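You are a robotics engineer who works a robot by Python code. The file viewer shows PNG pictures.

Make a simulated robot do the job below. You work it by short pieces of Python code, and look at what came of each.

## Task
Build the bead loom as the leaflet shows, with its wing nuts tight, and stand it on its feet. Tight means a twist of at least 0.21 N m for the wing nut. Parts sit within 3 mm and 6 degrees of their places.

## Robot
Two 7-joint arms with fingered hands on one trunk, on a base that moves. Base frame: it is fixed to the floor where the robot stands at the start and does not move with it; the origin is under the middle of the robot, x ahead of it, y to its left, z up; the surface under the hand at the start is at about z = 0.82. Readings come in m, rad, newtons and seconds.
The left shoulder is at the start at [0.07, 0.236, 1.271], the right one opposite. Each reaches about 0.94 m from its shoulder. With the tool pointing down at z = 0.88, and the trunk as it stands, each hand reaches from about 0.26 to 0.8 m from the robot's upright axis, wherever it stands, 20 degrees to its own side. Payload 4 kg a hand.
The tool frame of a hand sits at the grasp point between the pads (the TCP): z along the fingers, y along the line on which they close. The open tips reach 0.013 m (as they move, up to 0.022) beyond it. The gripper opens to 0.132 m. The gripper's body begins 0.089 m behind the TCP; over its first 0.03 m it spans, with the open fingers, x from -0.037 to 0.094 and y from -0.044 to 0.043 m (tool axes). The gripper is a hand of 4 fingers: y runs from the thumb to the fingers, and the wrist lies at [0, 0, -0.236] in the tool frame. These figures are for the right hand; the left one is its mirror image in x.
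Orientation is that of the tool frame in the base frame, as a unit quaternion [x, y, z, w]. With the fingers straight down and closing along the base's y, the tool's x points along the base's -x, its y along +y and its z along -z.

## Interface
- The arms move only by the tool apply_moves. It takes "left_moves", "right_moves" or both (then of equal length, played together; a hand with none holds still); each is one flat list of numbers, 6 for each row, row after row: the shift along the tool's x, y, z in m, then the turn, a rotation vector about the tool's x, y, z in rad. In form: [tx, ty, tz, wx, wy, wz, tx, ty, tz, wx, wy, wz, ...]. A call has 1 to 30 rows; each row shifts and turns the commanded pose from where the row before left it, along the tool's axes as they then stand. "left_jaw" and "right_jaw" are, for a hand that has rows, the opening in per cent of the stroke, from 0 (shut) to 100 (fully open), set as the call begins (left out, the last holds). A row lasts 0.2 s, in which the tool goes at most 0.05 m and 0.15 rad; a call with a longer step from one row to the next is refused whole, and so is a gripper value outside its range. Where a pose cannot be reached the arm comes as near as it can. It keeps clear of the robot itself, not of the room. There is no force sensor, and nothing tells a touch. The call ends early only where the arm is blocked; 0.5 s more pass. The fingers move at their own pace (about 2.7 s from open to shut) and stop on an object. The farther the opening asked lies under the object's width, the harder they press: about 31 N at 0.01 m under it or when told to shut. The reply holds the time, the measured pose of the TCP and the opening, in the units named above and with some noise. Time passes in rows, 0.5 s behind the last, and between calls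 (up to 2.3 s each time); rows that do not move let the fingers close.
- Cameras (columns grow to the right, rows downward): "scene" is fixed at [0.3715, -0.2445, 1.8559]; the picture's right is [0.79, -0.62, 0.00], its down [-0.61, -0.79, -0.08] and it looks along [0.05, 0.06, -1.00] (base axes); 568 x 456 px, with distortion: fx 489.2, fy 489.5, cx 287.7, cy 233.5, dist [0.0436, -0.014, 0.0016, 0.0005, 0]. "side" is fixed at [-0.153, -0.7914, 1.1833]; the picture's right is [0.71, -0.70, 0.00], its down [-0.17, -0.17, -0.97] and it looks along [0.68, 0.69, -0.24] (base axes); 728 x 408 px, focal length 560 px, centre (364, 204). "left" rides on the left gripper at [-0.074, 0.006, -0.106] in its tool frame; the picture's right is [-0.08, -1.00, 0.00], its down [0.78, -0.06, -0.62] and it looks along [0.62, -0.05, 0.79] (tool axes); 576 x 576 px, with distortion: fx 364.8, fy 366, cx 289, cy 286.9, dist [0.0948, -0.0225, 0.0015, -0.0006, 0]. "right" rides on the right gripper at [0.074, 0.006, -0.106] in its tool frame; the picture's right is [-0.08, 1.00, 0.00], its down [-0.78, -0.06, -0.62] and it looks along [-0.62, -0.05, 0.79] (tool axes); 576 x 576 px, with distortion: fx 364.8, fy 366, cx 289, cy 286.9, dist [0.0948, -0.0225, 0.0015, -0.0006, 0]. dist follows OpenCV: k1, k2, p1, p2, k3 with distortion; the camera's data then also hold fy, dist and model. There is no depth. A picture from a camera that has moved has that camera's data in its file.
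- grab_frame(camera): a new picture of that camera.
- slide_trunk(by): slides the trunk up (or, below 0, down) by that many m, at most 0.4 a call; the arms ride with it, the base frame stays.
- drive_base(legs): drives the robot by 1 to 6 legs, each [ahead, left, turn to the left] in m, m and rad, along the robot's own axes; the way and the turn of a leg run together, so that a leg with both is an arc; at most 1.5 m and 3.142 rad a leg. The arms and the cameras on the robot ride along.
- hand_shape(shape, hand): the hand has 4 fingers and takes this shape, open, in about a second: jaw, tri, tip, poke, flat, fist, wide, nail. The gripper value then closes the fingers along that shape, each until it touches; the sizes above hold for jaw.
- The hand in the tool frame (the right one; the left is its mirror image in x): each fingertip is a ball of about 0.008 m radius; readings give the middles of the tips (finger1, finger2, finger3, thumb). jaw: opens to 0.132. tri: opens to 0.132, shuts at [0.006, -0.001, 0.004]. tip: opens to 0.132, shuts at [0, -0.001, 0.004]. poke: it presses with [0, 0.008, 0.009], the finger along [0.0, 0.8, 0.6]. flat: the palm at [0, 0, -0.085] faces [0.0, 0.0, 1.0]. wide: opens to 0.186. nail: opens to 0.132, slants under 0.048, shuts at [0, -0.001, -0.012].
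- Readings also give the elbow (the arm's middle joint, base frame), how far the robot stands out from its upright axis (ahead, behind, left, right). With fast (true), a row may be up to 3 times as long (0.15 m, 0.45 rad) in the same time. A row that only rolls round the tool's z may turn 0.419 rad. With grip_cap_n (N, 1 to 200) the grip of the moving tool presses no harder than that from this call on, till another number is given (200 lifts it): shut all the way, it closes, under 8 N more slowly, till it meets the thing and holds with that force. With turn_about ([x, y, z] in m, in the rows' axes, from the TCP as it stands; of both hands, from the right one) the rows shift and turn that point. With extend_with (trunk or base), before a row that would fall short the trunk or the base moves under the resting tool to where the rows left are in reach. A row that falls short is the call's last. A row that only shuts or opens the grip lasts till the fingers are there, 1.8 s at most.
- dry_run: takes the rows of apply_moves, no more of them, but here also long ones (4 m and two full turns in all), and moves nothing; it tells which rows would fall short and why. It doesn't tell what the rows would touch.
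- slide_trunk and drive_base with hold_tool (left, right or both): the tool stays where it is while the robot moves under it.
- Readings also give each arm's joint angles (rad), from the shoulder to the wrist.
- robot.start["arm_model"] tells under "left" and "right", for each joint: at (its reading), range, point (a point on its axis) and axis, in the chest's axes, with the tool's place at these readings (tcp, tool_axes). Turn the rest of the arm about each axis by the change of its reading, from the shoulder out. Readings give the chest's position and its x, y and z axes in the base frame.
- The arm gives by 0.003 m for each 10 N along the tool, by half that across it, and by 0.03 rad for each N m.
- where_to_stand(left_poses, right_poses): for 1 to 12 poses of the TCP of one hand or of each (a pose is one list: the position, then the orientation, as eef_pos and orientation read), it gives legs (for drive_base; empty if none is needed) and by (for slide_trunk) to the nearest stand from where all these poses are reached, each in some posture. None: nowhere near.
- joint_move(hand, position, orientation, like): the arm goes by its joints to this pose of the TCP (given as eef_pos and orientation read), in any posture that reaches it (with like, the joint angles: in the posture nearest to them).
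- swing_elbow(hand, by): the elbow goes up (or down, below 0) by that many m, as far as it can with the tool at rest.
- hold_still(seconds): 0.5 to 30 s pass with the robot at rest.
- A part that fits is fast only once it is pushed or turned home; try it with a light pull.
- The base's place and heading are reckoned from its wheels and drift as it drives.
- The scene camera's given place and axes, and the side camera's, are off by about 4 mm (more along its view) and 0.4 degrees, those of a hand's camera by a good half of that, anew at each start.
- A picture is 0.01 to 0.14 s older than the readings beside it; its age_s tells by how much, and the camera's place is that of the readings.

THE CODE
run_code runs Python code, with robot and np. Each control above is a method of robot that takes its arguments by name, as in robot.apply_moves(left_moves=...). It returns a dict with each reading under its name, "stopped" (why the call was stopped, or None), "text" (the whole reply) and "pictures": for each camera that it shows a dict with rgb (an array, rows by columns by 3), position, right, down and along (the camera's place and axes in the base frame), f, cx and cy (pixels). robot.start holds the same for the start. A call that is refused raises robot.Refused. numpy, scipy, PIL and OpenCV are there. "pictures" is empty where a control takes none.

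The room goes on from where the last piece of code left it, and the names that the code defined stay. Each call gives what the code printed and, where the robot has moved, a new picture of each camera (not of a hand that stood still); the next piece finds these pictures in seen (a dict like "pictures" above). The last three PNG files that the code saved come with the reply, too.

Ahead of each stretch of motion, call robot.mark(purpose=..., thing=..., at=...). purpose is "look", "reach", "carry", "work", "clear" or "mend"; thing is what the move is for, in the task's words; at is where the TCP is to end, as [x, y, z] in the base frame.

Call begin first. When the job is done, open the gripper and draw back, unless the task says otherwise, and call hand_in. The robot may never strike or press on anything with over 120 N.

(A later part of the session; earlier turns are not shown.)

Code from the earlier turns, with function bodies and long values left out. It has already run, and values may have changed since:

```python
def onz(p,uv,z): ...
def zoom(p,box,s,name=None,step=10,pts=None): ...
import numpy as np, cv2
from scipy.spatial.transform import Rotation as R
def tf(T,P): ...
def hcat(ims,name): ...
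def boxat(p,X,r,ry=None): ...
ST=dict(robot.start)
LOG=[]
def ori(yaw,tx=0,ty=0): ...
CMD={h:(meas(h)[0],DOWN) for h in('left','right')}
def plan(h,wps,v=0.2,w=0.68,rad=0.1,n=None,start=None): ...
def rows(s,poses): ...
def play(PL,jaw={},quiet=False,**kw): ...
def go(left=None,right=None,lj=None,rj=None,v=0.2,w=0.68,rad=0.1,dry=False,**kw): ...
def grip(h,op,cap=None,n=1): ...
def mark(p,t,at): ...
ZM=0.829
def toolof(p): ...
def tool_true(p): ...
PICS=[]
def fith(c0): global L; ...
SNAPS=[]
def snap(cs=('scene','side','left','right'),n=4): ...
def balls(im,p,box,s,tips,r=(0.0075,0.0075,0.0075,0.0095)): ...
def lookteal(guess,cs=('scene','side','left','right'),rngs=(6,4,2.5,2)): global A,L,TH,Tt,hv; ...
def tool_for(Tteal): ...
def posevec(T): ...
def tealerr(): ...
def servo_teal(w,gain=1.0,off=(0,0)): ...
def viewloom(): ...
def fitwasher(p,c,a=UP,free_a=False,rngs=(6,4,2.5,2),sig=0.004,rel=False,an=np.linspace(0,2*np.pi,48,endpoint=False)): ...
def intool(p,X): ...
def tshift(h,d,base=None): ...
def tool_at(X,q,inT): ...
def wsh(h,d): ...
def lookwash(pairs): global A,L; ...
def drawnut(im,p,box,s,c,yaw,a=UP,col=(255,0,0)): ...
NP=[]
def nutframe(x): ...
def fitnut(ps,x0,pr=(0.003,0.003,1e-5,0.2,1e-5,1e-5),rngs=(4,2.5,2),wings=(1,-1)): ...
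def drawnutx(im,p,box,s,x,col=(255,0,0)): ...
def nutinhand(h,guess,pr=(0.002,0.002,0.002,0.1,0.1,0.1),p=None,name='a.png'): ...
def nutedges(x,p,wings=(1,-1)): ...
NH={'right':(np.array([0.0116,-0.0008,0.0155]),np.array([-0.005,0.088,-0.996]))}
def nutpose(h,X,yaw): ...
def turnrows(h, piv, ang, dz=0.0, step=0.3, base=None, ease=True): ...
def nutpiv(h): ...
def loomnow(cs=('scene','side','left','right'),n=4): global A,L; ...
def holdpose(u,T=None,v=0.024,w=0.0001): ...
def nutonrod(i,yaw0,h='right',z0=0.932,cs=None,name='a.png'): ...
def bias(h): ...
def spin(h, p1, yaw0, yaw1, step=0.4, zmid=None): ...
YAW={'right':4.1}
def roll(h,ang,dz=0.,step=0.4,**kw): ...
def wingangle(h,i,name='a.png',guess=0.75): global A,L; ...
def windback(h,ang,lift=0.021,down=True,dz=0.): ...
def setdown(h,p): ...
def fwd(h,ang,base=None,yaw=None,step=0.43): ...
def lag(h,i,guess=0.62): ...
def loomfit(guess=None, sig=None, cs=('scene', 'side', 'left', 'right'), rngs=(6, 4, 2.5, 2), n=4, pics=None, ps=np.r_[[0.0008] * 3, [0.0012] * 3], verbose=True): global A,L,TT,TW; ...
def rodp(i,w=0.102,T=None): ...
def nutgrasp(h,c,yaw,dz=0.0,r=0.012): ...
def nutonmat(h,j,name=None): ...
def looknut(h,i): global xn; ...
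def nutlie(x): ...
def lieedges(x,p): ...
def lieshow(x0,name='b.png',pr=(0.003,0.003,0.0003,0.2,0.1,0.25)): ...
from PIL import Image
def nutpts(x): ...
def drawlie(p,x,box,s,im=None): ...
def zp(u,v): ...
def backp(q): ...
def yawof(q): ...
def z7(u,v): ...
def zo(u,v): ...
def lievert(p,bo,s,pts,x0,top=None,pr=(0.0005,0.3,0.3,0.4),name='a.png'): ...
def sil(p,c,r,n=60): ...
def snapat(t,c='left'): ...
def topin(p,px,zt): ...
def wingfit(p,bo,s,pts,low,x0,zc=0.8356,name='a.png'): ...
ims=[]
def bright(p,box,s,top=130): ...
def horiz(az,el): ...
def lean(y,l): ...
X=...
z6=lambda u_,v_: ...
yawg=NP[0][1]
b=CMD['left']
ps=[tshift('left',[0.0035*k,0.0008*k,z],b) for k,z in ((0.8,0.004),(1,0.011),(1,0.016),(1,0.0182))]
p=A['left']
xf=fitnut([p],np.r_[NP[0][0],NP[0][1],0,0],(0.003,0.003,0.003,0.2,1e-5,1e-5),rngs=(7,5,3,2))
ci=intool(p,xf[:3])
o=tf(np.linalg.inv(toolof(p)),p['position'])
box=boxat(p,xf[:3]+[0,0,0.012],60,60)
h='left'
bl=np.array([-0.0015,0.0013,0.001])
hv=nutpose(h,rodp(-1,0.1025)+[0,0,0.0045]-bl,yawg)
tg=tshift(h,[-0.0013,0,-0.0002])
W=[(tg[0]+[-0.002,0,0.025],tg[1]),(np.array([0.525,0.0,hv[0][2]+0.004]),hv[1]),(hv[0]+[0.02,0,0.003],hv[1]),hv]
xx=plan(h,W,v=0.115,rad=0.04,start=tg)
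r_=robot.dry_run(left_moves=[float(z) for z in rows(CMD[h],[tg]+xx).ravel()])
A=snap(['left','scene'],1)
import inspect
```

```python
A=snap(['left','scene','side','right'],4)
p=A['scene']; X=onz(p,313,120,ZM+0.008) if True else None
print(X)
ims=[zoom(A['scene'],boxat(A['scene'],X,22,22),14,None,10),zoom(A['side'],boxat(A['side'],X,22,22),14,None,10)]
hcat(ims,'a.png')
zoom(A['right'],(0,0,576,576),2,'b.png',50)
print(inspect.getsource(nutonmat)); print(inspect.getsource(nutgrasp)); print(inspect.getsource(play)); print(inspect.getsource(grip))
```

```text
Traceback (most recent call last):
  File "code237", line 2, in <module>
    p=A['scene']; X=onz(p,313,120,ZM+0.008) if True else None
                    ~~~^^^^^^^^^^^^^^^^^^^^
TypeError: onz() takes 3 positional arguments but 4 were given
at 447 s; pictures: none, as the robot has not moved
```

```python
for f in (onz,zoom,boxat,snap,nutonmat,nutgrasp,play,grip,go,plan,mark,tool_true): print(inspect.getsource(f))
p=A['scene']; X=onz(p,(313,120),ZM+0.008)
print(X)
ims=[zoom(A['scene'],boxat(A['scene'],X,22,22),14,None,10),zoom(A['side'],boxat(A['side'],X,22,22),14,None,10)]
hcat(ims,'a.png')
zoom(A['right'],(0,0,576,576),2,'b.png',50)
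```

```text
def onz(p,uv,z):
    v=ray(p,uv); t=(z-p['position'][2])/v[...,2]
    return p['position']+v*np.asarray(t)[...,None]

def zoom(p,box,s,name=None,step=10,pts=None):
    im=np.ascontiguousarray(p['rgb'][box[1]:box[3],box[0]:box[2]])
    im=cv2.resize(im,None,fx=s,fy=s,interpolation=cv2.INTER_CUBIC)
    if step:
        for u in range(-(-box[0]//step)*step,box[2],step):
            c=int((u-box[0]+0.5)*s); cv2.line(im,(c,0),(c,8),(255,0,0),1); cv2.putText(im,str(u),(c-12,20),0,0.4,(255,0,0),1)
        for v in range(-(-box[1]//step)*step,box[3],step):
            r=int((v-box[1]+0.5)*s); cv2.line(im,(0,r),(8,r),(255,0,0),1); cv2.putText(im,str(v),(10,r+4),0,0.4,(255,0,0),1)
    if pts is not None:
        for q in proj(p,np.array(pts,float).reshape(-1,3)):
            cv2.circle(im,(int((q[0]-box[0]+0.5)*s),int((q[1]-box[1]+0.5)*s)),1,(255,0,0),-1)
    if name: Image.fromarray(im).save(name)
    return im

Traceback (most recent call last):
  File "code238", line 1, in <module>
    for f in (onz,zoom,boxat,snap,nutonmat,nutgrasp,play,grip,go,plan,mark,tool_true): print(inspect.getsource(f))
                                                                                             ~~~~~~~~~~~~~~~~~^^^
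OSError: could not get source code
at 447 s; pictures: none, as the robot has not moved
```

```python
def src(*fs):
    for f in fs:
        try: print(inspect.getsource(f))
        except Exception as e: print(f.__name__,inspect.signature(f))
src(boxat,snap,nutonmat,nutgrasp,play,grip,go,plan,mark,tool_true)
p=A['scene']; X=onz(p,(313,120),ZM+0.008)
print(X)
ims=[zoom(A['scene'],boxat(A['scene'],X,22,22),14,None,10),zoom(A['side'],boxat(A['side'],X,22,22),14,None,10)]
hcat(ims,'a.png')
zoom(A['right'],(0,0,576,576),2,'b.png',50)
```

```text
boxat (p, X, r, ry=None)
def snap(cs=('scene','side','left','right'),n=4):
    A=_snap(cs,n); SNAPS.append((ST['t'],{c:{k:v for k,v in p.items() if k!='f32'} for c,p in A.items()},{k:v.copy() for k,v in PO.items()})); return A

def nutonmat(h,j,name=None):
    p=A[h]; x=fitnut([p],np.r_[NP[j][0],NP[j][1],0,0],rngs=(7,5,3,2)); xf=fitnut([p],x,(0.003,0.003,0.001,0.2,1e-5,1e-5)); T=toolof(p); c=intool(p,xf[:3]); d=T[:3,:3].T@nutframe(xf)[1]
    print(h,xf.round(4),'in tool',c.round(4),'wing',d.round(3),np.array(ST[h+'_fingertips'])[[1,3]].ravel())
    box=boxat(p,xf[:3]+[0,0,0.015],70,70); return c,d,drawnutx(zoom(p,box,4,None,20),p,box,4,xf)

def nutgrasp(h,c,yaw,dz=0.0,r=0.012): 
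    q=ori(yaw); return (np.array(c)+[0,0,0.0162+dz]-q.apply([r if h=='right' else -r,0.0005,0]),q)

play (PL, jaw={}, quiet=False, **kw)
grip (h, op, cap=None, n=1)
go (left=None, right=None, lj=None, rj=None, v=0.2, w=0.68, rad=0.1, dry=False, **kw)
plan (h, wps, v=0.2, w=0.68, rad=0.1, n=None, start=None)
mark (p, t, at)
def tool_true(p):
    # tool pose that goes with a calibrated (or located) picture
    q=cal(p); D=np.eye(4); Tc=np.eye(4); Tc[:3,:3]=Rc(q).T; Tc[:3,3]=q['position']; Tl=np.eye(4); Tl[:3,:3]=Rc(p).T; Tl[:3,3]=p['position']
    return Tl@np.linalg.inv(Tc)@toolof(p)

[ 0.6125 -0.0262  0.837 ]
at 447 s; pictures: a.png, b.png
```

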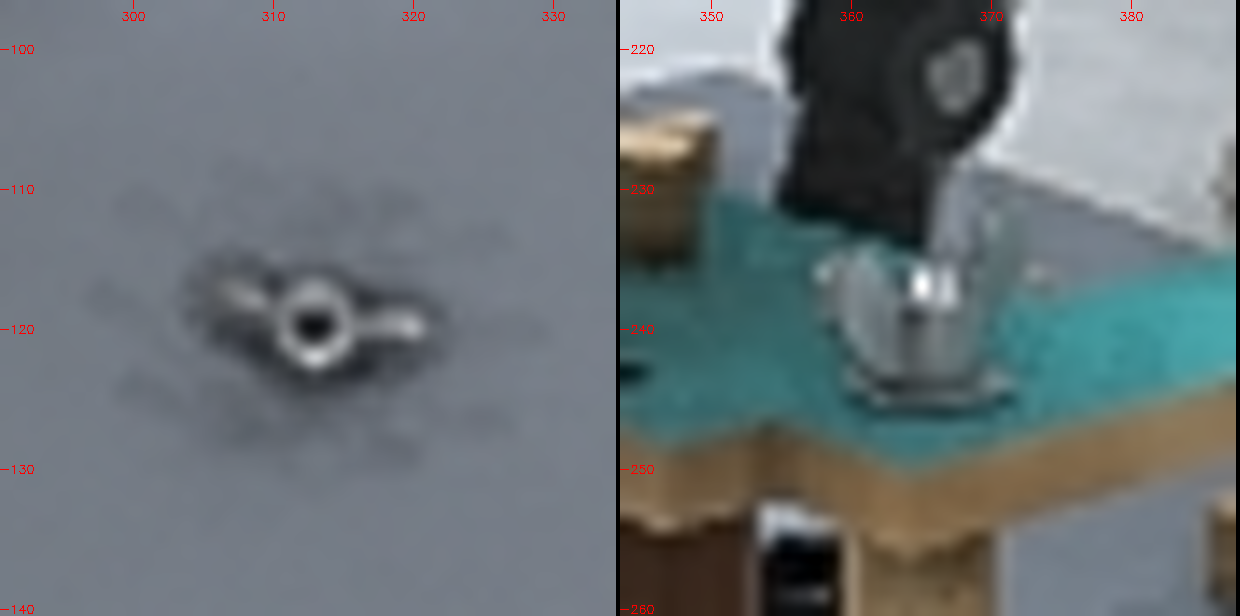

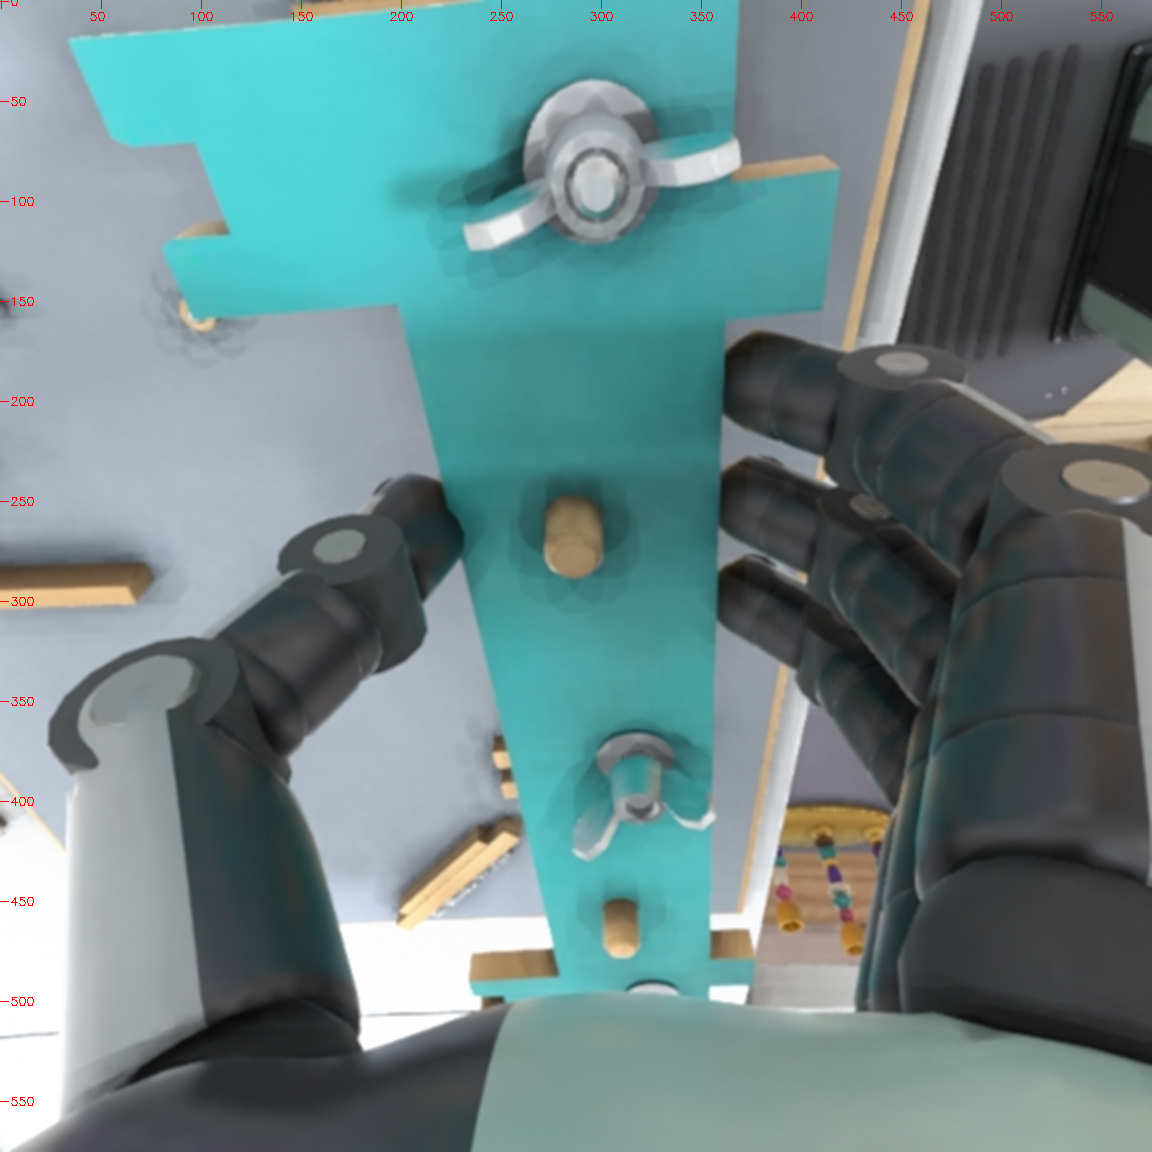

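```python
for l in LOG:
    for h_ in ('left','right'):
        sh=l.get(h_+'_shape'); 
        if sh in('tip','nail') and l[h_+'_opening']<0.022:
            f=np.array(l[h_+'_fingertips']); print(l['t'],h_,sh,'op',l[h_+'_opening'],'pos',l[h_+'_eef_pos'],'f2',f[1],'th',f[3],'d %.4f'%(f[1,1]-f[3,1]))
```

```text
d 0.0280
192.7 right nail op 0.0087 pos [0.3763, -0.2617, 0.9427] f2 [ 0.0006  0.0118 -0.0098] th [-0.0001 -0.0183 -0.012 ] d 0.0301
193.3 left nail op 0.0105 pos [0.4085, -0.0205, 0.9392] f2 [-0.0002  0.0127 -0.0109] th [ 0.0003 -0.0153 -0.0123] d 0.0280
193.3 right nail op 0.0087 pos [0.3769, -0.2583, 0.9391] f2 [ 0.0006  0.0118 -0.0098] th [-0.0001 -0.0183 -0.012 ] d 0.0301
194.8 left nail op 0.0101 pos [0.4088, -0.0194, 0.9269] f2 [-0.0002  0.0127 -0.0109] th [ 0.0003 -0.0153 -0.0123] d 0.0280
194.8 right nail op 0.0073 pos [0.3759, -0.2587, 0.9278] f2 [-0.0004  0.0092 -0.0116] th [ 0.0001 -0.0164 -0.0128] d 0.0256
207.8 right nail op 0.0003 pos [0.6446, -0.0801, 0.8283] f2 [ 0.      0.0039 -0.0133] th [ 0.0001 -0.0095 -0.0136] d 0.0134
208.8 right nail op 0.0 pos [0.6457, -0.0811, 0.8504] f2 [ 0.0001  0.0045 -0.0119] th [ 0.0001 -0.0095 -0.0136] d 0.0140
211.3 right nail op 0.0194 pos [0.6479, -0.081, 0.8257] f2 [ 0.0001  0.016  -0.0114] th [-0.0006 -0.0202 -0.0119] d 0.0362
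212.4 right nail op 0.0094 pos [0.6457, -0.0805, 0.8476] f2 [ 0.0004  0.0109 -0.0115] th [ 0.0004 -0.0181 -0.0124] d 0.0290
216.7 right nail op 0.0094 pos [0.3915, -0.1393, 0.9405] f2 [ 0.0004  0.0109 -0.0115] th [ 0.0004 -0.0181 -0.0124] d 0.0290
218.6 right nail op 0.0093 pos [0.3928, -0.1407, 0.9286] f2 [-0.0003  0.0111 -0.0099] th [ 0.0004 -0.0181 -0.0124] d 0.0292
227.2 right tip op 0.0149 pos [0.3816, -0.4092, 0.8646] f2 [0.0005 0.0157 0.0054] th [ 0.0001 -0.0168  0.004 ] d 0.0325
228.3 right tip op 0.0149 pos [0.3818, -0.4127, 0.846] f2 [0.0005 0.0157 0.0054] th [ 0.0001 -0.0168  0.004 ] d 0.0325
229.8 right tip op 0.0003 pos [0.3817, -0.4126, 0.8463] f2 [0.0004 0.0071 0.0048] th [-0.0001 -0.0089  0.0028] d 0.0160
231.3 right tip op 0.0003 pos [0.382, -0.4122, 0.8801] f2 [0.0004 0.0071 0.0048] th [-0.0001 -0.0089  0.0028] d 0.0160
234.4 right tip op 0.0002 pos [0.3697, -0.2661, 0.9609] f2 [0.0004 0.0071 0.0048] th [-0.0001 -0.0089  0.0028] d 0.0160
235.1 right tip op 0.0002 pos [0.3694, -0.2671, 0.9569] f2 [0.0004 0.0071 0.0048] th [-0.0001 -0.0089  0.0028] d 0.0160
235.9 right tip op 0.0002 pos [0.3693, -0.2656, 0.9533] f2 [0.0004 0.0071 0.0048] th [-0.0001 -0.0089  0.0028] d 0.0160
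236.6 right tip op 0.0002 pos [0.3679, -0.2675, 0.9508] f2 [0.0004 0.0071 0.0048] th [-0.0001 -0.0089  0.0028] d 0.0160
237.7 right tip op 0.0002 pos [0.3697, -0.2668, 0.9474] f2 [0.0004 0.0071 0.0048] th [-0.0001 -0.0089  0.0028] d 0.0160
238.4 right tip op 0.0005 pos [0.3694, -0.2662, 0.9477] f2 [0.0004 0.0071 0.0048] th [ 0.0001 -0.0082  0.0033] d 0.0153
239.7 right tip op 0.0005 pos [0.3689, -0.2618, 0.9472] f2 [0.0004 0.0071 0.0048] th [ 0.0001 -0.0082  0.0033] d 0.0153
240.6 right tip op 0.0005 pos [0.369, -0.2619, 0.9472] f2 [0.0004 0.0071 0.0048] th [ 0.0001 -0.0082  0.0033] d 0.0153
243.6 right tip op 0.0005 pos [0.3693, -0.2623, 0.9472] f2 [0.0004 0.0071 0.0048] th [-0.0002 -0.0095  0.003 ] d 0.0166
244.1 right tip op 0.0005 pos [0.3693, -0.2623, 0.9472] f2 [0.0004 0.0071 0.0048] th [-0.0002 -0.0095  0.003 ] d 0.0166
245.8 right tip op 0.0005 pos [0.3693, -0.2623, 0.9472] f2 [0.0004 0.0071 0.0048] th [-0.0002 -0.0095  0.003 ] d 0.0166
246.9 right tip op 0.0 pos [0.3686, -0.2619, 0.9483] f2 [0.0003 0.0039 0.0032] th [-0.0001 -0.006   0.0022] d 0.0099
250.5 right tip op 0.0 pos [0.3832, -0.2731, 0.9483] f2 [0.0007 0.0082 0.0059] th [ 0.0004 -0.0005 -0.0006] d 0.0087
257.1 right tip op 0.0 pos [0.377, -0.2705, 0.9709] f2 [0.     0.0055 0.006 ] th [ 0.0003 -0.0005  0.    ] d 0.0060
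336.4 left tip op 0.0162 pos [0.6012, 0.0373, 0.8653] f2 [0.0007 0.0159 0.0046] th [-0.0003 -0.0181  0.0036] d 0.0340
336.4 right tip op 0.0159 pos [0.3735, -0.3402, 0.8649] f2 [0.0001 0.0158 0.0056] th [-0.0002 -0.0175  0.0041] d 0.0333
337.7 left tip op 0.0162 pos [0.6013, 0.0383, 0.8455] f2 [0.0007 0.0159 0.0046] th [-0.0003 -0.0181  0.0036] d 0.0340
337.7 right tip op 0.0159 pos [0.3744, -0.339, 0.8456] f2 [0.0001 0.0158 0.0056] th [-0.0002 -0.0175  0.0041] d 0.0333
339.4 left tip op 0.0004 pos [0.6012, 0.0383, 0.8452] f2 [-0.0001  0.0064  0.0046] th [-0.0002 -0.0082  0.0032] d 0.0146
339.4 right tip op 0.0 pos [0.3744, -0.339, 0.8454] f2 [-0.0002  0.0063  0.0044] th [-0.0005 -0.0087  0.0036] d 0.0150
340.9 left tip op 0.0004 pos [0.5997, 0.0353, 0.886] f2 [-0.0001  0.0064  0.0046] th [-0.0002 -0.0082  0.0032] d 0.0146
340.9 right tip op 0.0 pos [0.3734, -0.3429, 0.8856] f2 [-0.0002  0.0063  0.0044] th [-0.0005 -0.0087  0.0036] d 0.0150
344.6 left tip op 0.0004 pos [0.6, 0.036, 0.8864] f2 [-0.0001  0.0064  0.0046] th [-0.0002 -0.0082  0.0032] d 0.0146
344.6 right tip op 0.0 pos [0.3916, -0.1295, 0.9578] f2 [-0.0002  0.0063  0.0044] th [-0.0005 -0.0087  0.0036] d 0.0150
345.9 left tip op 0.0 pos [0.6002, 0.0361, 0.8862] f2 [-0.0004  0.0033  0.0027] th [-0.0004 -0.0065  0.002 ] d 0.0098
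345.9 right tip op 0.0 pos [0.3903, -0.131, 0.9474] f2 [0.0001 0.0033 0.0035] th [-0.0002 -0.0059  0.0018] d 0.0092
347.2 left tip op 0.0 pos [0.6001, 0.0356, 0.8863] f2 [-0.0004  0.0033  0.0027] th [-0.0004 -0.0065  0.002 ] d 0.0098
347.2 right tip op 0.0 pos [0.3876, -0.125, 0.9473] f2 [0.0001 0.0033 0.0035] th [-0.0002 -0.0059  0.0018] d 0.0092
349.9 left tip op 0.0 pos [0.6, 0.0359, 0.8864] f2 [-0.0004  0.0033  0.0027] th [-0.0004 -0.0065  0.002 ] d 0.0098
350.8 left tip op 0.0 pos [0.6, 0.0358, 0.8864] f2 [-0.0004  0.0033  0.0027] th [-0.0004 -0.0065  0.002 ] d 0.0098
353.4 left tip op 0.0 pos [0.6, 0.0357, 0.8864] f2 [-0.0004  0.0033  0.0027] th [-0.0004 -0.0065  0.002 ] d 0.0098
354.9 left tip op 0.0 pos [0.6004, 0.0352, 0.8872] f2 [-0.0001  0.0037  0.0029] th [ 0.0001 -0.0056  0.0036] d 0.0093
359.1 left tip op 0.0 pos [0.4197, 0.0087, 0.9592] f2 [0.0008 0.0069 0.006 ] th [-0.0002 -0.003   0.0008] d 0.0099
363.6 left tip op 0.0 pos [0.4196, 0.0087, 0.9593] f2 [0.0008 0.0069 0.006 ] th [-0.0002 -0.0015  0.0006] d 0.0084
368.7 left tip op 0.0083 pos [0.5908, 0.0452, 0.8789] f2 [-0.0003  0.0113  0.0048] th [ 0.0002 -0.014   0.0026] d 0.0253
370.2 left tip op 0.0 pos [0.5906, 0.0409, 0.8529] f2 [-0.0001  0.0049  0.0049] th [ 0.0001 -0.0066  0.0029] d 0.0115
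371.7 left tip op 0.0 pos [0.5793, 0.0265, 0.8521] f2 [-0.0001  0.0049  0.0049] th [ 0.0001 -0.0066  0.0029] d 0.0115
382.9 left tip op 0.0154 pos [0.6017, 0.0369, 0.8645] f2 [0.     0.0151 0.0057] th [ 0.0003 -0.0171  0.0029] d 0.0322
384.0 left tip op 0.0153 pos [0.6042, 0.0367, 0.8457] f2 [0.     0.0151 0.0057] th [ 0.0003 -0.0171  0.0029] d 0.0322
384.7 left tip op 0.0153 pos [0.6029, 0.0387, 0.8465] f2 [0.     0.0151 0.0057] th [ 0.0003 -0.0171  0.0029] d 0.0322
385.2 left tip op 0.0153 pos [0.6023, 0.0384, 0.8447] f2 [0.     0.0151 0.0057] th [ 0.0003 -0.0171  0.0029] d 0.0322
386.5 left tip op 0.0 pos [0.6037, 0.0379, 0.8449] f2 [0.0009 0.0053 0.0051] th [ 0.0004 -0.0092  0.0028] d 0.0145
387.8 left tip op 0.0 pos [0.602, 0.0375, 0.8855] f2 [-0.0003  0.003   0.0049] th [ 0.     -0.0072  0.0025] d 0.0102
421.1 left nail op 0.0218 pos [0.6139, 0.008, 0.842] f2 [ 0.0004  0.0173 -0.0105] th [ 0.0002 -0.0204 -0.0132] d 0.0377
422.4 left nail op 0.0193 pos [0.6145, 0.0059, 0.8335] f2 [ 0.0005  0.0167 -0.0108] th [ 0.     -0.0191 -0.0123] d 0.0358
423.4 left nail op 0.0199 pos [0.615, 0.0076, 0.8329] f2 [-0.0009  0.0184 -0.0107] th [ 0.0002 -0.0186 -0.0134] d 0.0370
428.4 left nail op 0.0202 pos [0.6137, 0.0057, 0.8416] f2 [ 0.0002  0.0145 -0.0124] th [-0.0002 -0.0202 -0.0136] d 0.0347
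440.7 left tip op 0.0177 pos [0.6039, -0.0215, 0.8635] f2 [-0.0001  0.0129  0.003 ] th [-0.0001 -0.0191  0.0036] d 0.0320
442.0 left tip op 0.015 pos [0.601, -0.0181, 0.8448] f2 [0.0004 0.0153 0.0049] th [ 0.0002 -0.0166  0.0033] d 0.0319
442.7 left tip op 0.015 pos [0.6018, -0.0184, 0.8457] f2 [0.0004 0.0153 0.0049] th [ 0.0002 -0.0166  0.0033] d 0.0319
444.2 left tip op 0.0 pos [0.601, -0.0188, 0.8462] f2 [0.0002 0.0051 0.0053] th [ 0.     -0.0076  0.003 ] d 0.0127
447.3 left tip op 0.0 pos [0.4002, 0.011, 0.9601] f2 [0.0002 0.0051 0.0053] th [ 0.0001 -0.007   0.0025] d 0.0121
at 447 s; pictures: none, as the robot has not moved
```

```python
for l in LOG:
    if l['t'] in (229.8,246.9,339.4,345.9,386.5,444.2): print(l['t'],l['text'][:330].replace('\n',' '),'\n')
xs=fitnut([A['scene']],np.r_[0.6125,-0.026,ZM,-0.8,0,0],(0.004,0.004,1e-5,0.3,1e-5,1e-5),rngs=(3,2,1.5)); print(xs.round(4))
p=A['scene']; box=boxat(p,xs[:3],16,16); im=zoom(p,box,20,None,10); hcat([drawnutx(im.copy(),p,box,20,xs),im],'a.png')
# pictures of earlier pinches
ts=[(s[0],list(s[1].keys())) for s in SNAPS]; print(ts[-45:])
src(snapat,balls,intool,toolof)
```

```text
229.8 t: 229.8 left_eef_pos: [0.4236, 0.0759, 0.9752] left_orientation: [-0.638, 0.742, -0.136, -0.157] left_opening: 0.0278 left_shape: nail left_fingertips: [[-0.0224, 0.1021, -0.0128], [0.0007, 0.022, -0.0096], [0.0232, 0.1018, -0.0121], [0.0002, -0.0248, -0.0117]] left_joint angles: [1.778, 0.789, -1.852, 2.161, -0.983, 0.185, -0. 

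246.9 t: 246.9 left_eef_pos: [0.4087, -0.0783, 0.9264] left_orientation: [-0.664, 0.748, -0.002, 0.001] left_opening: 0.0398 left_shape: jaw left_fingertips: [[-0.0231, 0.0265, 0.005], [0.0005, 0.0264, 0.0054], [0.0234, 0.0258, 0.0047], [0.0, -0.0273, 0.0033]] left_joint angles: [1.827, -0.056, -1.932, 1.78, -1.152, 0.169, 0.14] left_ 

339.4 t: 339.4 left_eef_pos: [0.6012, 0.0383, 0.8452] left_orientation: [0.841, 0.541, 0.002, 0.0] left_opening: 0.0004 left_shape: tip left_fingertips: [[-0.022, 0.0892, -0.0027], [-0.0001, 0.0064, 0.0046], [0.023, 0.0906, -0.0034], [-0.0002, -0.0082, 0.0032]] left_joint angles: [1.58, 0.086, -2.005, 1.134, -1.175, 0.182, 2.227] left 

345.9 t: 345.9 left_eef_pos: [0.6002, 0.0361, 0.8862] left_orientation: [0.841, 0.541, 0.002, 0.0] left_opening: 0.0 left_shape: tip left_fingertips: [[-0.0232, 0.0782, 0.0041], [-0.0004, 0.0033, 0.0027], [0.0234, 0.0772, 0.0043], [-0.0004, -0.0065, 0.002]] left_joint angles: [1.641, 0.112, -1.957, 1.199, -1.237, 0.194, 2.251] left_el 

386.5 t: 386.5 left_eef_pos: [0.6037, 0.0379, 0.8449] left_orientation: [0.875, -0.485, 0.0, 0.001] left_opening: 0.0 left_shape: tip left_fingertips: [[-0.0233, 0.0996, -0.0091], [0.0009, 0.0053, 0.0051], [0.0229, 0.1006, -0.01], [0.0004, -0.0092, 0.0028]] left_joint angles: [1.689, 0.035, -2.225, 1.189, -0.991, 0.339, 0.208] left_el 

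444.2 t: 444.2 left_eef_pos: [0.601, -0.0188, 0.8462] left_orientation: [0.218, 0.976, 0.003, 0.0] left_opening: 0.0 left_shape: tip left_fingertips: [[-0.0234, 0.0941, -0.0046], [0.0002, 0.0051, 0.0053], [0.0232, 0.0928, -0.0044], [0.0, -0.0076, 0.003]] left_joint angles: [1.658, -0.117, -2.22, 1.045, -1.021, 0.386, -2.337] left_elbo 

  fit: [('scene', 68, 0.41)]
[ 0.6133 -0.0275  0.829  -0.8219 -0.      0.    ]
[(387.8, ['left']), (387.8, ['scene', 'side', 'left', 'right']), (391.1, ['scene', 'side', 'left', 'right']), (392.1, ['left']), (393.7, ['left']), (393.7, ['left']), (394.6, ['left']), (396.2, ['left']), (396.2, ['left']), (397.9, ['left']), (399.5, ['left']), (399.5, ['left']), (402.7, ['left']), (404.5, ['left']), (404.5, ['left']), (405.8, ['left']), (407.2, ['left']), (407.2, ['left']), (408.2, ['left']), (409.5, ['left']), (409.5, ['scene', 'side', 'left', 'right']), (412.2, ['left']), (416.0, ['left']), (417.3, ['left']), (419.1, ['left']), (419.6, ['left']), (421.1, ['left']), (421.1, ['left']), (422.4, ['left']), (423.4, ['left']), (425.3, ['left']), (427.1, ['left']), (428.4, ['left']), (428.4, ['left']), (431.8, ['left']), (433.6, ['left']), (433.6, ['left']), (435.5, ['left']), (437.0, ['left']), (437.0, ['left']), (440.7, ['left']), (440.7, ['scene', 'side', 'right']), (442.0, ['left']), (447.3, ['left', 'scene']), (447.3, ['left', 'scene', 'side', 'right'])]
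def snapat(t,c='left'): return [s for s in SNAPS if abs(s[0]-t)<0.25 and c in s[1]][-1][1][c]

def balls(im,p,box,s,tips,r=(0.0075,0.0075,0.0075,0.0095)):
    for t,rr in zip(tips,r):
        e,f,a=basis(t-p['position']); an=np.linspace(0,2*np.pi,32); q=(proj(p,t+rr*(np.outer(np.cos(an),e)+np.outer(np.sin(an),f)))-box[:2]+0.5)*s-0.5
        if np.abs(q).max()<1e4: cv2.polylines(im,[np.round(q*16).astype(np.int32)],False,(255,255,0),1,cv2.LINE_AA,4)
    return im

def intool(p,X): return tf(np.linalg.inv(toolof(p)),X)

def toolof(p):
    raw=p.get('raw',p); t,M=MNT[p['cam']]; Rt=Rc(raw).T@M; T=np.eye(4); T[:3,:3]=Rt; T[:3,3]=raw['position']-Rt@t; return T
at 447 s; pictures: a.png
```

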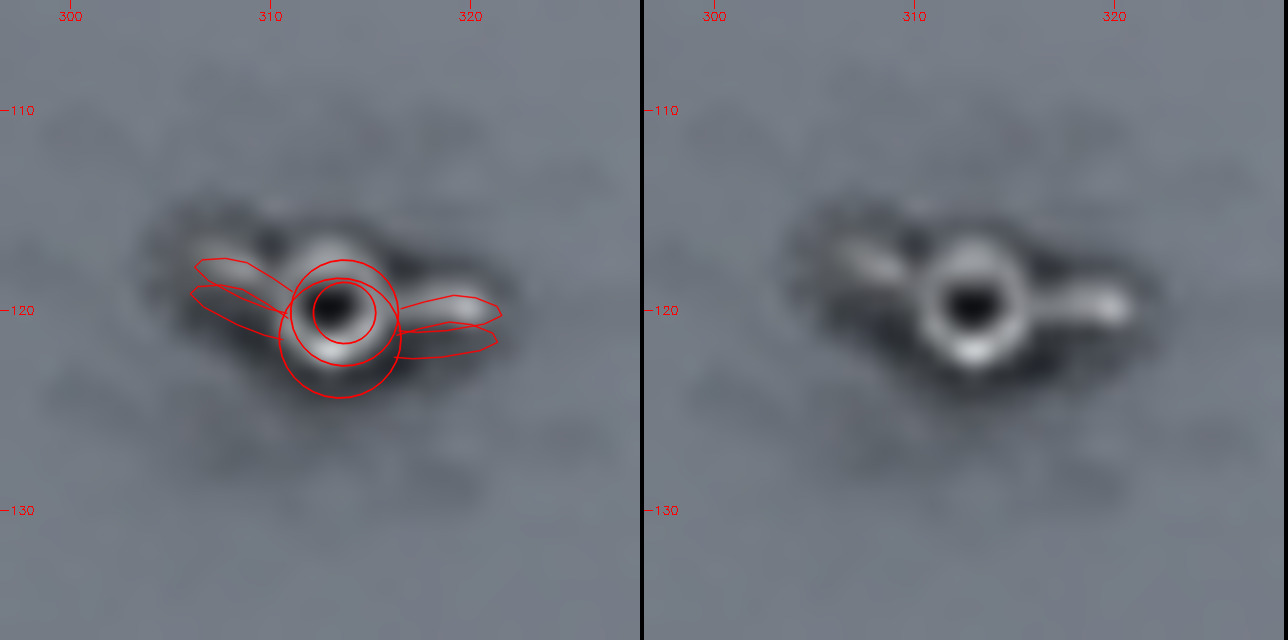

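```python
print([(s[0],''.join(k[0] for k in s[1].keys())) for s in SNAPS if 226<s[0]<240 or 335<s[0]<347 or 382<s[0]<389])
for l in LOG:
    if l['t'] in (229.8,231.3,234.4,245.8,246.9,339.4,340.9,344.6,345.9,386.5,387.8,444.2,447.3): print(l['t'],[ (k,l[k]) for k in l if 'cap' in k or 'grip' in k], l['left_fingertips'][0],l['right_fingertips'][0],l['text'][-200:].replace('\n',' '))
def pv(t,c):
    p=snapat(t,c); T=toolof(p); sg=1 if c=='right' else -1
    box=boxat(p,tf(T,[sg*0.008,0,0.006]),55,55); im=zoom(p,box,4,None,20)
    if c=='right': im=np.ascontiguousarray(im[:,::-1])
    cv2.putText(im,'%s %.1f'%(c,t),(30,60),0,0.7,(255,255,0),2); return im
ims=[]
for t,c in ((228.3,'right'),(231.3,'right'),(337.7,'left'),(340.9,'left'),(385.2,'left'),(442.0,'left')):
    try: ims.append(pv(t,c))
    except Exception as e: print(t,e)
hcat(ims[:3],'a.png'); hcat(ims[3:],'b.png')
```

```text
[(227.2, 'sslr'), (229.8, 'sslr'), (231.3, 'sslr'), (234.4, 'sslr'), (235.1, 'sslr'), (235.9, 'sslr'), (236.6, 'sslr'), (237.7, 'sslr'), (238.4, 'sslr'), (239.7, 'sslr'), (239.7, 'sslr'), (336.4, 'sslr'), (340.9, 'sslr'), (344.6, 'sslr'), (345.9, 'sslr'), (382.9, 'sslr'), (382.9, 'ssr'), (384.0, 'l'), (384.0, 'l'), (384.0, 'l'), (384.0, 'l'), (384.7, 'l'), (385.2, 'l'), (387.8, 'l'), (387.8, 'sslr')]
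229.8 [] [-0.0224, 0.1021, -0.0128] [0.0223, 0.0938, -0.0056] t x, y, heading: [0.0007, 0.0003, 0.002] stands out: [0.502, 0.288, 0.534, 0.645] chest position: [0.0032, -0.001, 1.2701] chest axes: [[1.0, 0.0, -0.0029], [0.0, 1.0, 0.0008], [0.0029, -0.0008, 1.0]]
231.3 [] [-0.0224, 0.1021, -0.0128] [0.0233, 0.078, 0.0039] bot x, y, heading: [0.0007, 0.0003, 0.002] stands out: [0.502, 0.288, 0.534, 0.648] chest position: [0.0033, -0.001, 1.2701] chest axes: [[1.0, 0.0, -0.003], [0.0, 1.0, 0.0008], [0.003, -0.0008, 1.0]]
234.4 [] [-0.0224, 0.1021, -0.0128] [0.0233, 0.078, 0.0039]  x, y, heading: [0.0007, 0.0003, 0.002] stands out: [0.502, 0.288, 0.535, 0.579] chest position: [0.0044, -0.0006, 1.2722] chest axes: [[1.0, 0.0, -0.0032], [0.0, 1.0, 0.0003], [0.0032, -0.0003, 1.0]]
245.8 [] [-0.0228, 0.0303, 0.0049] [0.0233, 0.078, 0.0039] t x, y, heading: [0.0007, 0.0003, 0.002] stands out: [0.484, 0.288, 0.296, 0.57] chest position: [0.0047, -0.0014, 1.2712] chest axes: [[1.0, 0.0, -0.0034], [0.0, 1.0, 0.0016], [0.0034, -0.0016, 1.0]]
246.9 [] [-0.0231, 0.0265, 0.005] [0.0233, 0.078, 0.0039] t x, y, heading: [0.0007, 0.0003, 0.002] stands out: [0.479, 0.288, 0.296, 0.569] chest position: [0.0044, -0.001, 1.2712] chest axes: [[1.0, 0.0, -0.0032], [0.0, 1.0, 0.0013], [0.0032, -0.0013, 1.0]]
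339.4 [] [-0.022, 0.0892, -0.0027] [0.0227, 0.0879, -0.0008] ot x, y, heading: [0.0007, 0.0003, 0.002] stands out: [0.707, 0.288, 0.317, 0.63] chest position: [0.005, -0.0014, 1.2706] chest axes: [[1.0, 0.0, -0.0036], [0.0, 1.0, 0.0015], [0.0036, -0.0015, 1.0]]
340.9 [] [-0.0233, 0.0798, 0.0035] [0.0237, 0.0841, 0.0021] t x, y, heading: [0.0007, 0.0003, 0.002] stands out: [0.694, 0.288, 0.324, 0.634] chest position: [0.005, -0.0013, 1.2706] chest axes: [[1.0, 0.0, -0.0036], [0.0, 1.0, 0.0014], [0.0036, -0.0014, 1.0]]
344.6 [] [-0.0233, 0.0798, 0.0035] [0.0227, 0.0847, 0.001] ot x, y, heading: [0.0007, 0.0003, 0.002] stands out: [0.694, 0.288, 0.325, 0.446] chest position: [0.0053, -0.0004, 1.2724] chest axes: [[1.0, 0.0, -0.004], [0.0, 1.0, 0.0005], [0.004, -0.0005, 1.0]]
345.9 [] [-0.0232, 0.0782, 0.0041] [0.0227, 0.0847, 0.001]  x, y, heading: [0.0007, 0.0003, 0.002] stands out: [0.692, 0.288, 0.326, 0.445] chest position: [0.0056, -0.0004, 1.2724] chest axes: [[1.0, 0.0, -0.0043], [0.0, 1.0, 0.0005], [0.0043, -0.0005, 1.0]]
386.5 [] [-0.0233, 0.0996, -0.0091] [0.0224, 0.0308, 0.005] heading: [0.0007, 0.0003, 0.002] stands out: [0.656, 0.288, 0.307, 0.521] chest position: [0.0051, -0.0015, 1.2704] chest axes: [[1.0, -0.0001, -0.0032], [0.0001, 1.0, 0.0011], [0.0032, -0.0011, 1.0]]
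387.8 [] [-0.023, 0.0807, 0.0034] [0.0224, 0.0308, 0.005] ot x, y, heading: [0.0007, 0.0003, 0.002] stands out: [0.655, 0.288, 0.31, 0.52] chest position: [0.0053, -0.0013, 1.2703] chest axes: [[1.0, 0.0, -0.0034], [0.0, 1.0, 0.0009], [0.0034, -0.0009, 1.0]]
444.2 [] [-0.0234, 0.0941, -0.0046] [0.0237, 0.0306, 0.005] t x, y, heading: [0.0007, 0.0003, 0.002] stands out: [0.698, 0.288, 0.298, 0.52] chest position: [0.0026, -0.0002, 1.2697] chest axes: [[1.0, 0.0, -0.0027], [0.0, 1.0, 0.0011], [0.0027, -0.0011, 1.0]]
447.3 [] [-0.0233, 0.0865, -0.0008] [0.0237, 0.0306, 0.005] t x, y, heading: [0.0007, 0.0003, 0.002] stands out: [0.488, 0.288, 0.328, 0.52] chest position: [0.0034, -0.0009, 1.2717] chest axes: [[1.0, 0.0, -0.0031], [0.0, 1.0, 0.0008], [0.0031, -0.0008, 1.0]]
228.3 list index out of range
337.7 list index out of range
at 447 s; pictures: a.png, b.png
```

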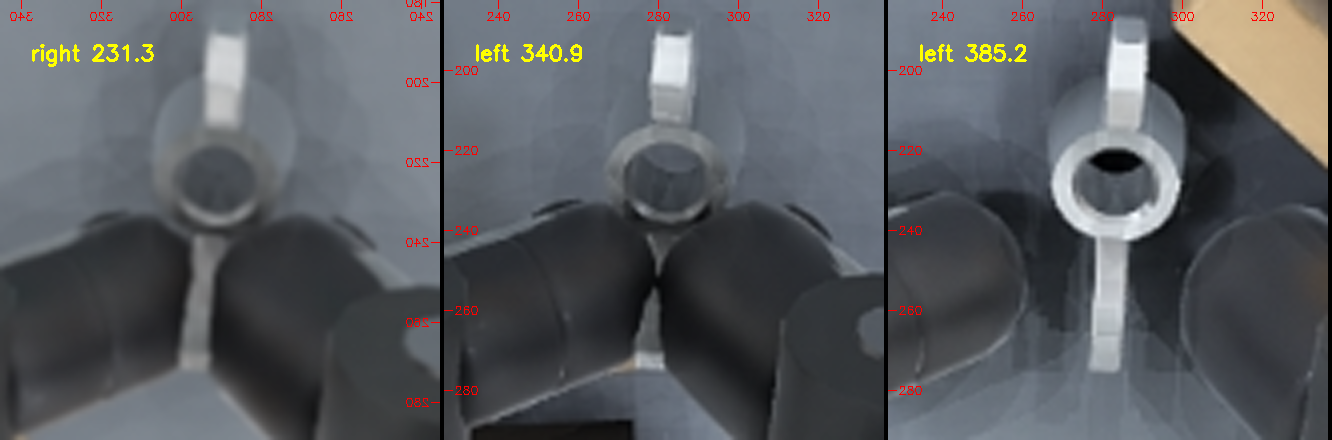

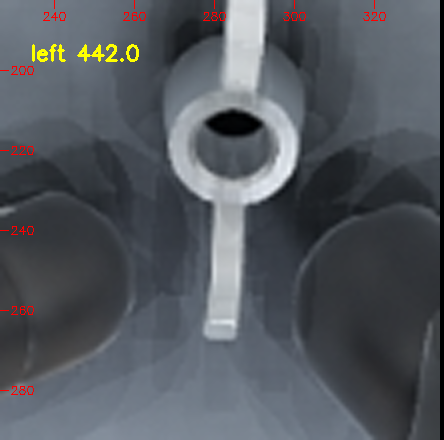

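```python
h='left'
NP[0]=(np.array([0.6125,-0.0265,ZM]),-0.82) if isinstance(NP[0],tuple) else [np.array([0.6125,-0.0265,ZM]),-0.82]
print(NP)
yawg=-0.82
g=nutgrasp(h,NP[0][0],yawg,dz=0.018,r=0.0115); g=(g[0]-np.array([-0.0012,0.0012,0]),g[1])
mid=(np.array([0.50,0.0,0.962]),ori(-0.62))
top_=(g[0]+[-0.01,0.002,0.035],g[1])
mark('mend','wing nut',g[0])
r=go(left=[mid,top_,(g[0],g[1],0.1)],lj=0.014,v=0.22,grip_cap_n=2,dry=True)
print(CMD[h][0],g[0])
import dis; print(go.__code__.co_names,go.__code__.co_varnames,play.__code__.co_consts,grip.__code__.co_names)
```

```text
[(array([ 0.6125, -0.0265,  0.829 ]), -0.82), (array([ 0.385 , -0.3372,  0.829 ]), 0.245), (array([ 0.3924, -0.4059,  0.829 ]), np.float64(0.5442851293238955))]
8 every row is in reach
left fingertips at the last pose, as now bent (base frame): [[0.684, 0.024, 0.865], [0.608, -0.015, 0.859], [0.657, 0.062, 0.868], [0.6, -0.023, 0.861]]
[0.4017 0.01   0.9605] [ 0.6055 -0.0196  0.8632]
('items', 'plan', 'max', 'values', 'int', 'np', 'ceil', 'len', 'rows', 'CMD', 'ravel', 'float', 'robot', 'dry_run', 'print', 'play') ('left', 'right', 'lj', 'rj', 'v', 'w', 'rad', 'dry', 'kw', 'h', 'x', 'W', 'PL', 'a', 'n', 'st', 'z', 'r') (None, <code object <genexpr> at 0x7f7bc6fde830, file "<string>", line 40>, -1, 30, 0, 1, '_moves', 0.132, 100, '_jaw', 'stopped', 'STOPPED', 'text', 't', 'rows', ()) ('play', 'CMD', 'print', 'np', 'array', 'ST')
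at 447 s; pictures: scene, side
```

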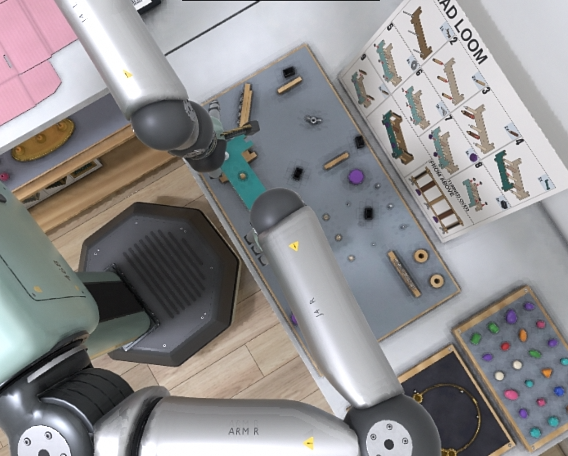

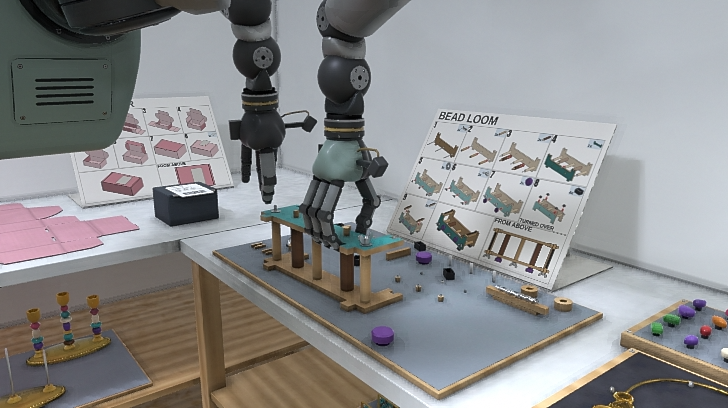

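```python
r=go(left=[mid,top_,(g[0],g[1],0.1)],lj=0.014,v=0.22,grip_cap_n=2)
YAW[h]=yawg
A=snap(['left'],3)
c,d,im=nutonmat(h,0); Image.fromarray(im).save('a.png')
p=snapat(385.2); print('ref 385.2'); A0=A; A={'left':p}; NPs=NP[0]; NP[0]=(np.array([0.5945,0.048,ZM]),2.14)
try:
    T=toolof(p); X=tf(T,[-0.012,0,0.016]); X[2]=ZM; NP[0]=(X,np.arctan2(T[1,0],T[0,0])); c0,d0,im0=nutonmat(h,0); Image.fromarray(im0).save('b.png')
finally:
    A=A0; NP[0]=NPs
```

```text
t 449.4 rows 8
left pos [ 0.6046 -0.018   0.8635] err mm [-0.9  1.6  0.3] rot err mrad [ 3.7 -1.6 -0.8] open 0.013 j [ 1.7  -0.12 -2.24  1.07 -1.01  0.42 -2.7 ]
  fit: [('left', 68, 0.18)]
  fit: [('left', 68, 0.16)]
left [ 0.6125 -0.026   0.828  -0.8461  0.     -0.    ] in tool [-0.0108  0.0015  0.0351] wing [-1.    -0.024 -0.003] [-0.0007  0.0153  0.0055 -0.0006 -0.0154  0.0038]
ref 385.2
  fit: [('left', 68, 0.31)]
  fit: [('left', 68, 0.25)]
left [ 0.5964  0.0471  0.8279 -1.0094 -0.      0.    ] in tool [-0.0111 -0.0002  0.0162] wing [ 1.    -0.002 -0.001] [-0.0007  0.0153  0.0055 -0.0006 -0.0154  0.0038]
at 449 s; pictures: scene, left, side, a.png, b.png
```

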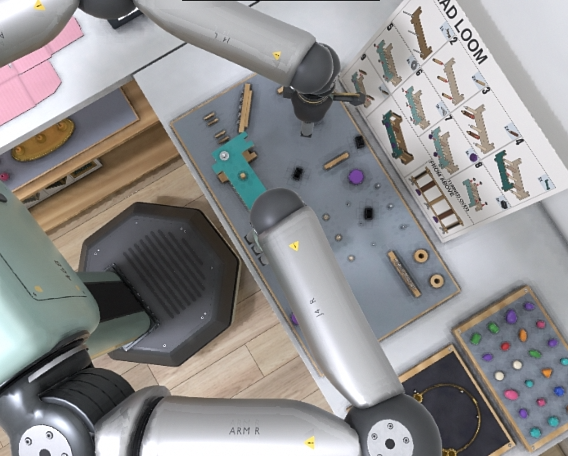

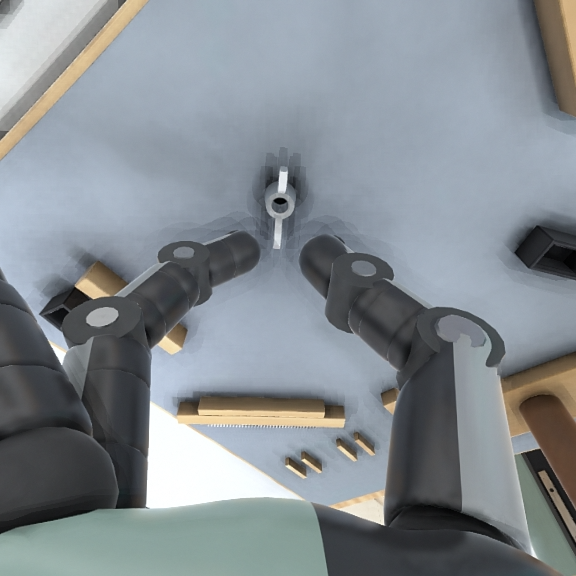

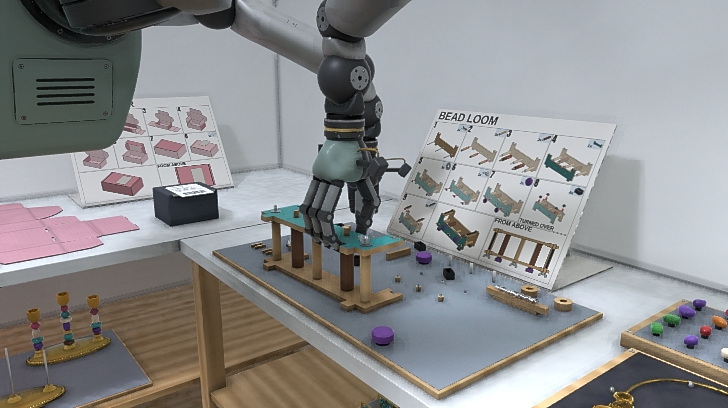

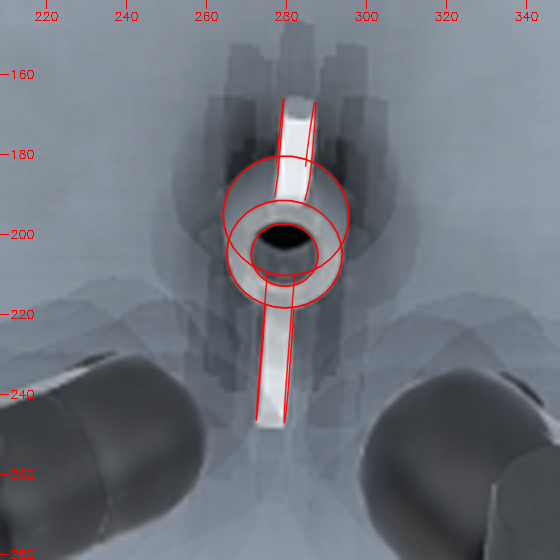

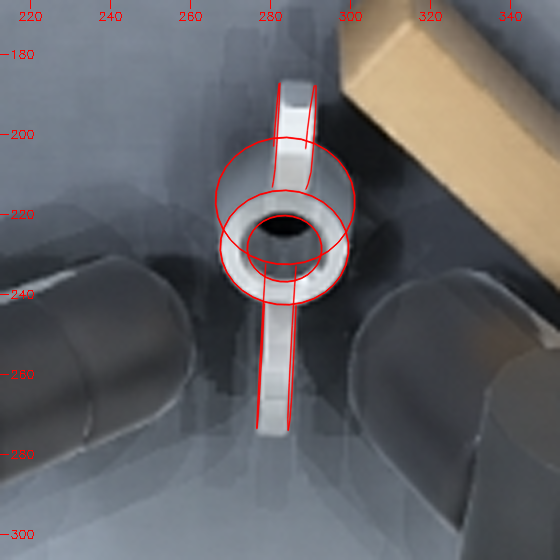

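```python
P,q=CMD[h]
q2=q*R.from_rotvec([0,0,0.024]); P2=P+q.apply([0.0003,0.0019,0.0186])
r=go(left=[(P2,q2,0.05)],v=0.05); YAW[h]=yawg-0.024
A=snap(['left'],2)
c,d,im=nutonmat(h,0); Image.fromarray(im).save('a.png')
```

```text
t 450.7 rows 4
left pos [ 0.6044 -0.0166  0.8455] err mm [-2.3  1.5  0.9] rot err mrad [ 3.6 -1.6 -5.4] open 0.013 j [ 1.67 -0.13 -2.26  1.04 -0.98  0.42 -2.73]
  fit: [('left', 62, 0.47)]
  fit: [('left', 62, 0.44)]
left [ 0.6139 -0.026   0.828  -0.6477  0.     -0.    ] in tool [-0.0117  0.0009  0.017 ] wing [-0.98   0.199 -0.   ] [-0.0007  0.0153  0.0055 -0.0006 -0.0154  0.0038]
at 451 s; pictures: scene, left, side, a.png
```

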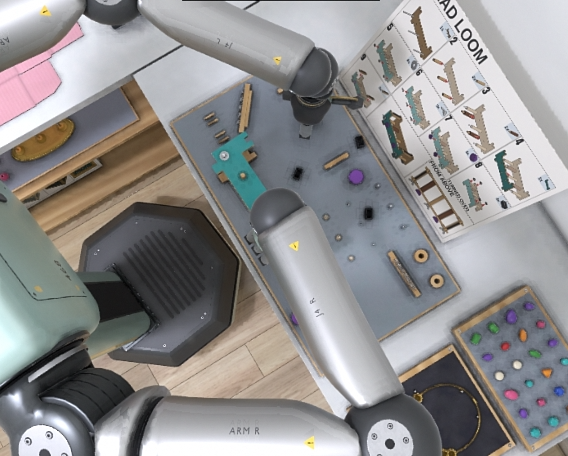

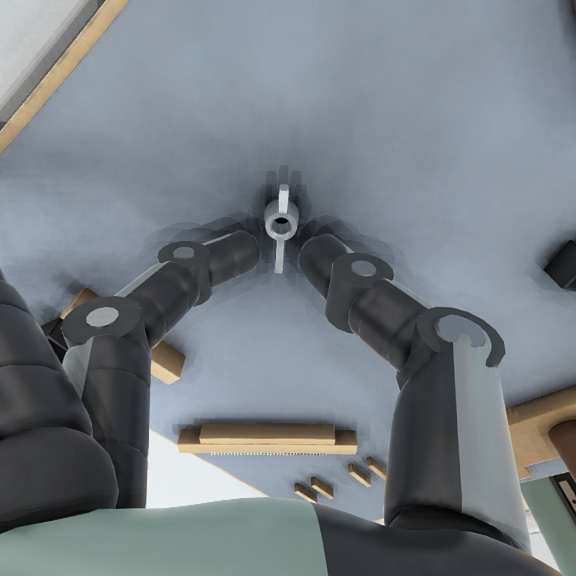

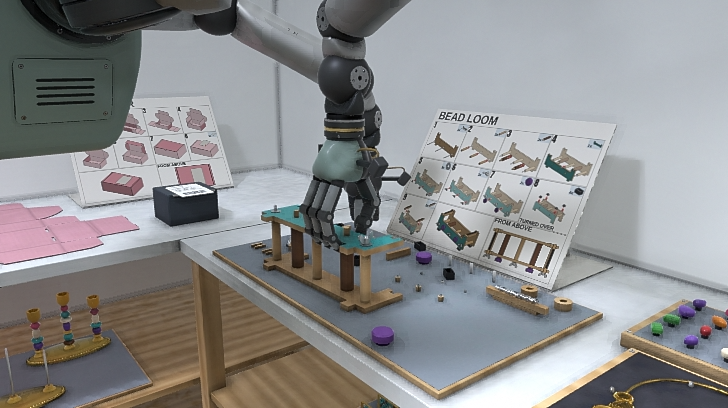

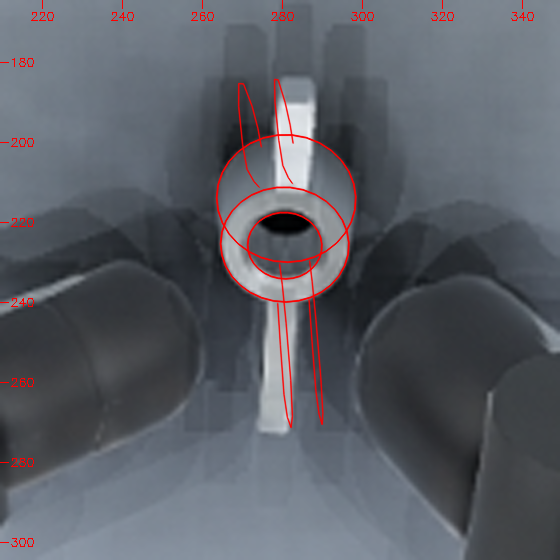

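```python
NH['left']=(np.array([-0.0119,-0.0005,0.0168]),np.array([-0.01,0.08,-0.997]))
yawr=-0.46
hv=nutpose(h,rodp(-1,0.1025+0.0045),yawr); hv=(hv[0]+np.array([0.0013,-0.0010,0.0003]),hv[1]); print(hv[0])
P,q=CMD[h]
wps=[(P+[0,0,0.016],q,0.04),(P+[-0.02,0.003,0.07],q,0.12),(np.array([0.50,0.0,0.966]),ori(-0.62),0.14),(hv[0]+[0.012,0,0.004],hv[1],0.14),(hv[0],hv[1],0.06)]
xx=plan(h,wps,v=0.14,rad=0.04); print(len(xx))
mark('reach','wing nut',P)
grip(h,0.0,2)
f=np.array(ST['left_fingertips']); dd=f[1,1]-f[3,1]; print('d',dd)
pg=robot.grab_frame(camera='left')
if dd>0.0145:
    mark('carry','wing nut',hv[0]); play({'left':xx}); YAW[h]=yawr
    f=np.array(ST['left_fingertips']); print('d',f[1,1]-f[3,1],f)
    A=snap(['left'],1)
    p=A['left']; T=toolof(p); zoom(p,boxat(p,tf(T,[-0.008,0,0.006]),55,55),7,'a.png',20)
else:
    p=pg['pictures']['left']; zoom(p,(230,180,340,290),7,'a.png',20)
```

```text
[0.4036 0.0093 0.9622]
13
t 451.8 rows 1
left pos [ 0.6045 -0.0172  0.8464] err mm [-2.2  0.9  1.8] rot err mrad [ 1.  -2.6 -2.8] open 0.0001 j [ 1.67 -0.12 -2.26  1.04 -0.98  0.42 -2.73]
[[-0.0239  0.0995 -0.0092]
 [ 0.0002  0.0057  0.005 ]
 [ 0.0232  0.1003 -0.0101]
 [-0.0002 -0.0087  0.0044]]
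d 0.0144
at 452 s; pictures: scene, left, side, a.png
```

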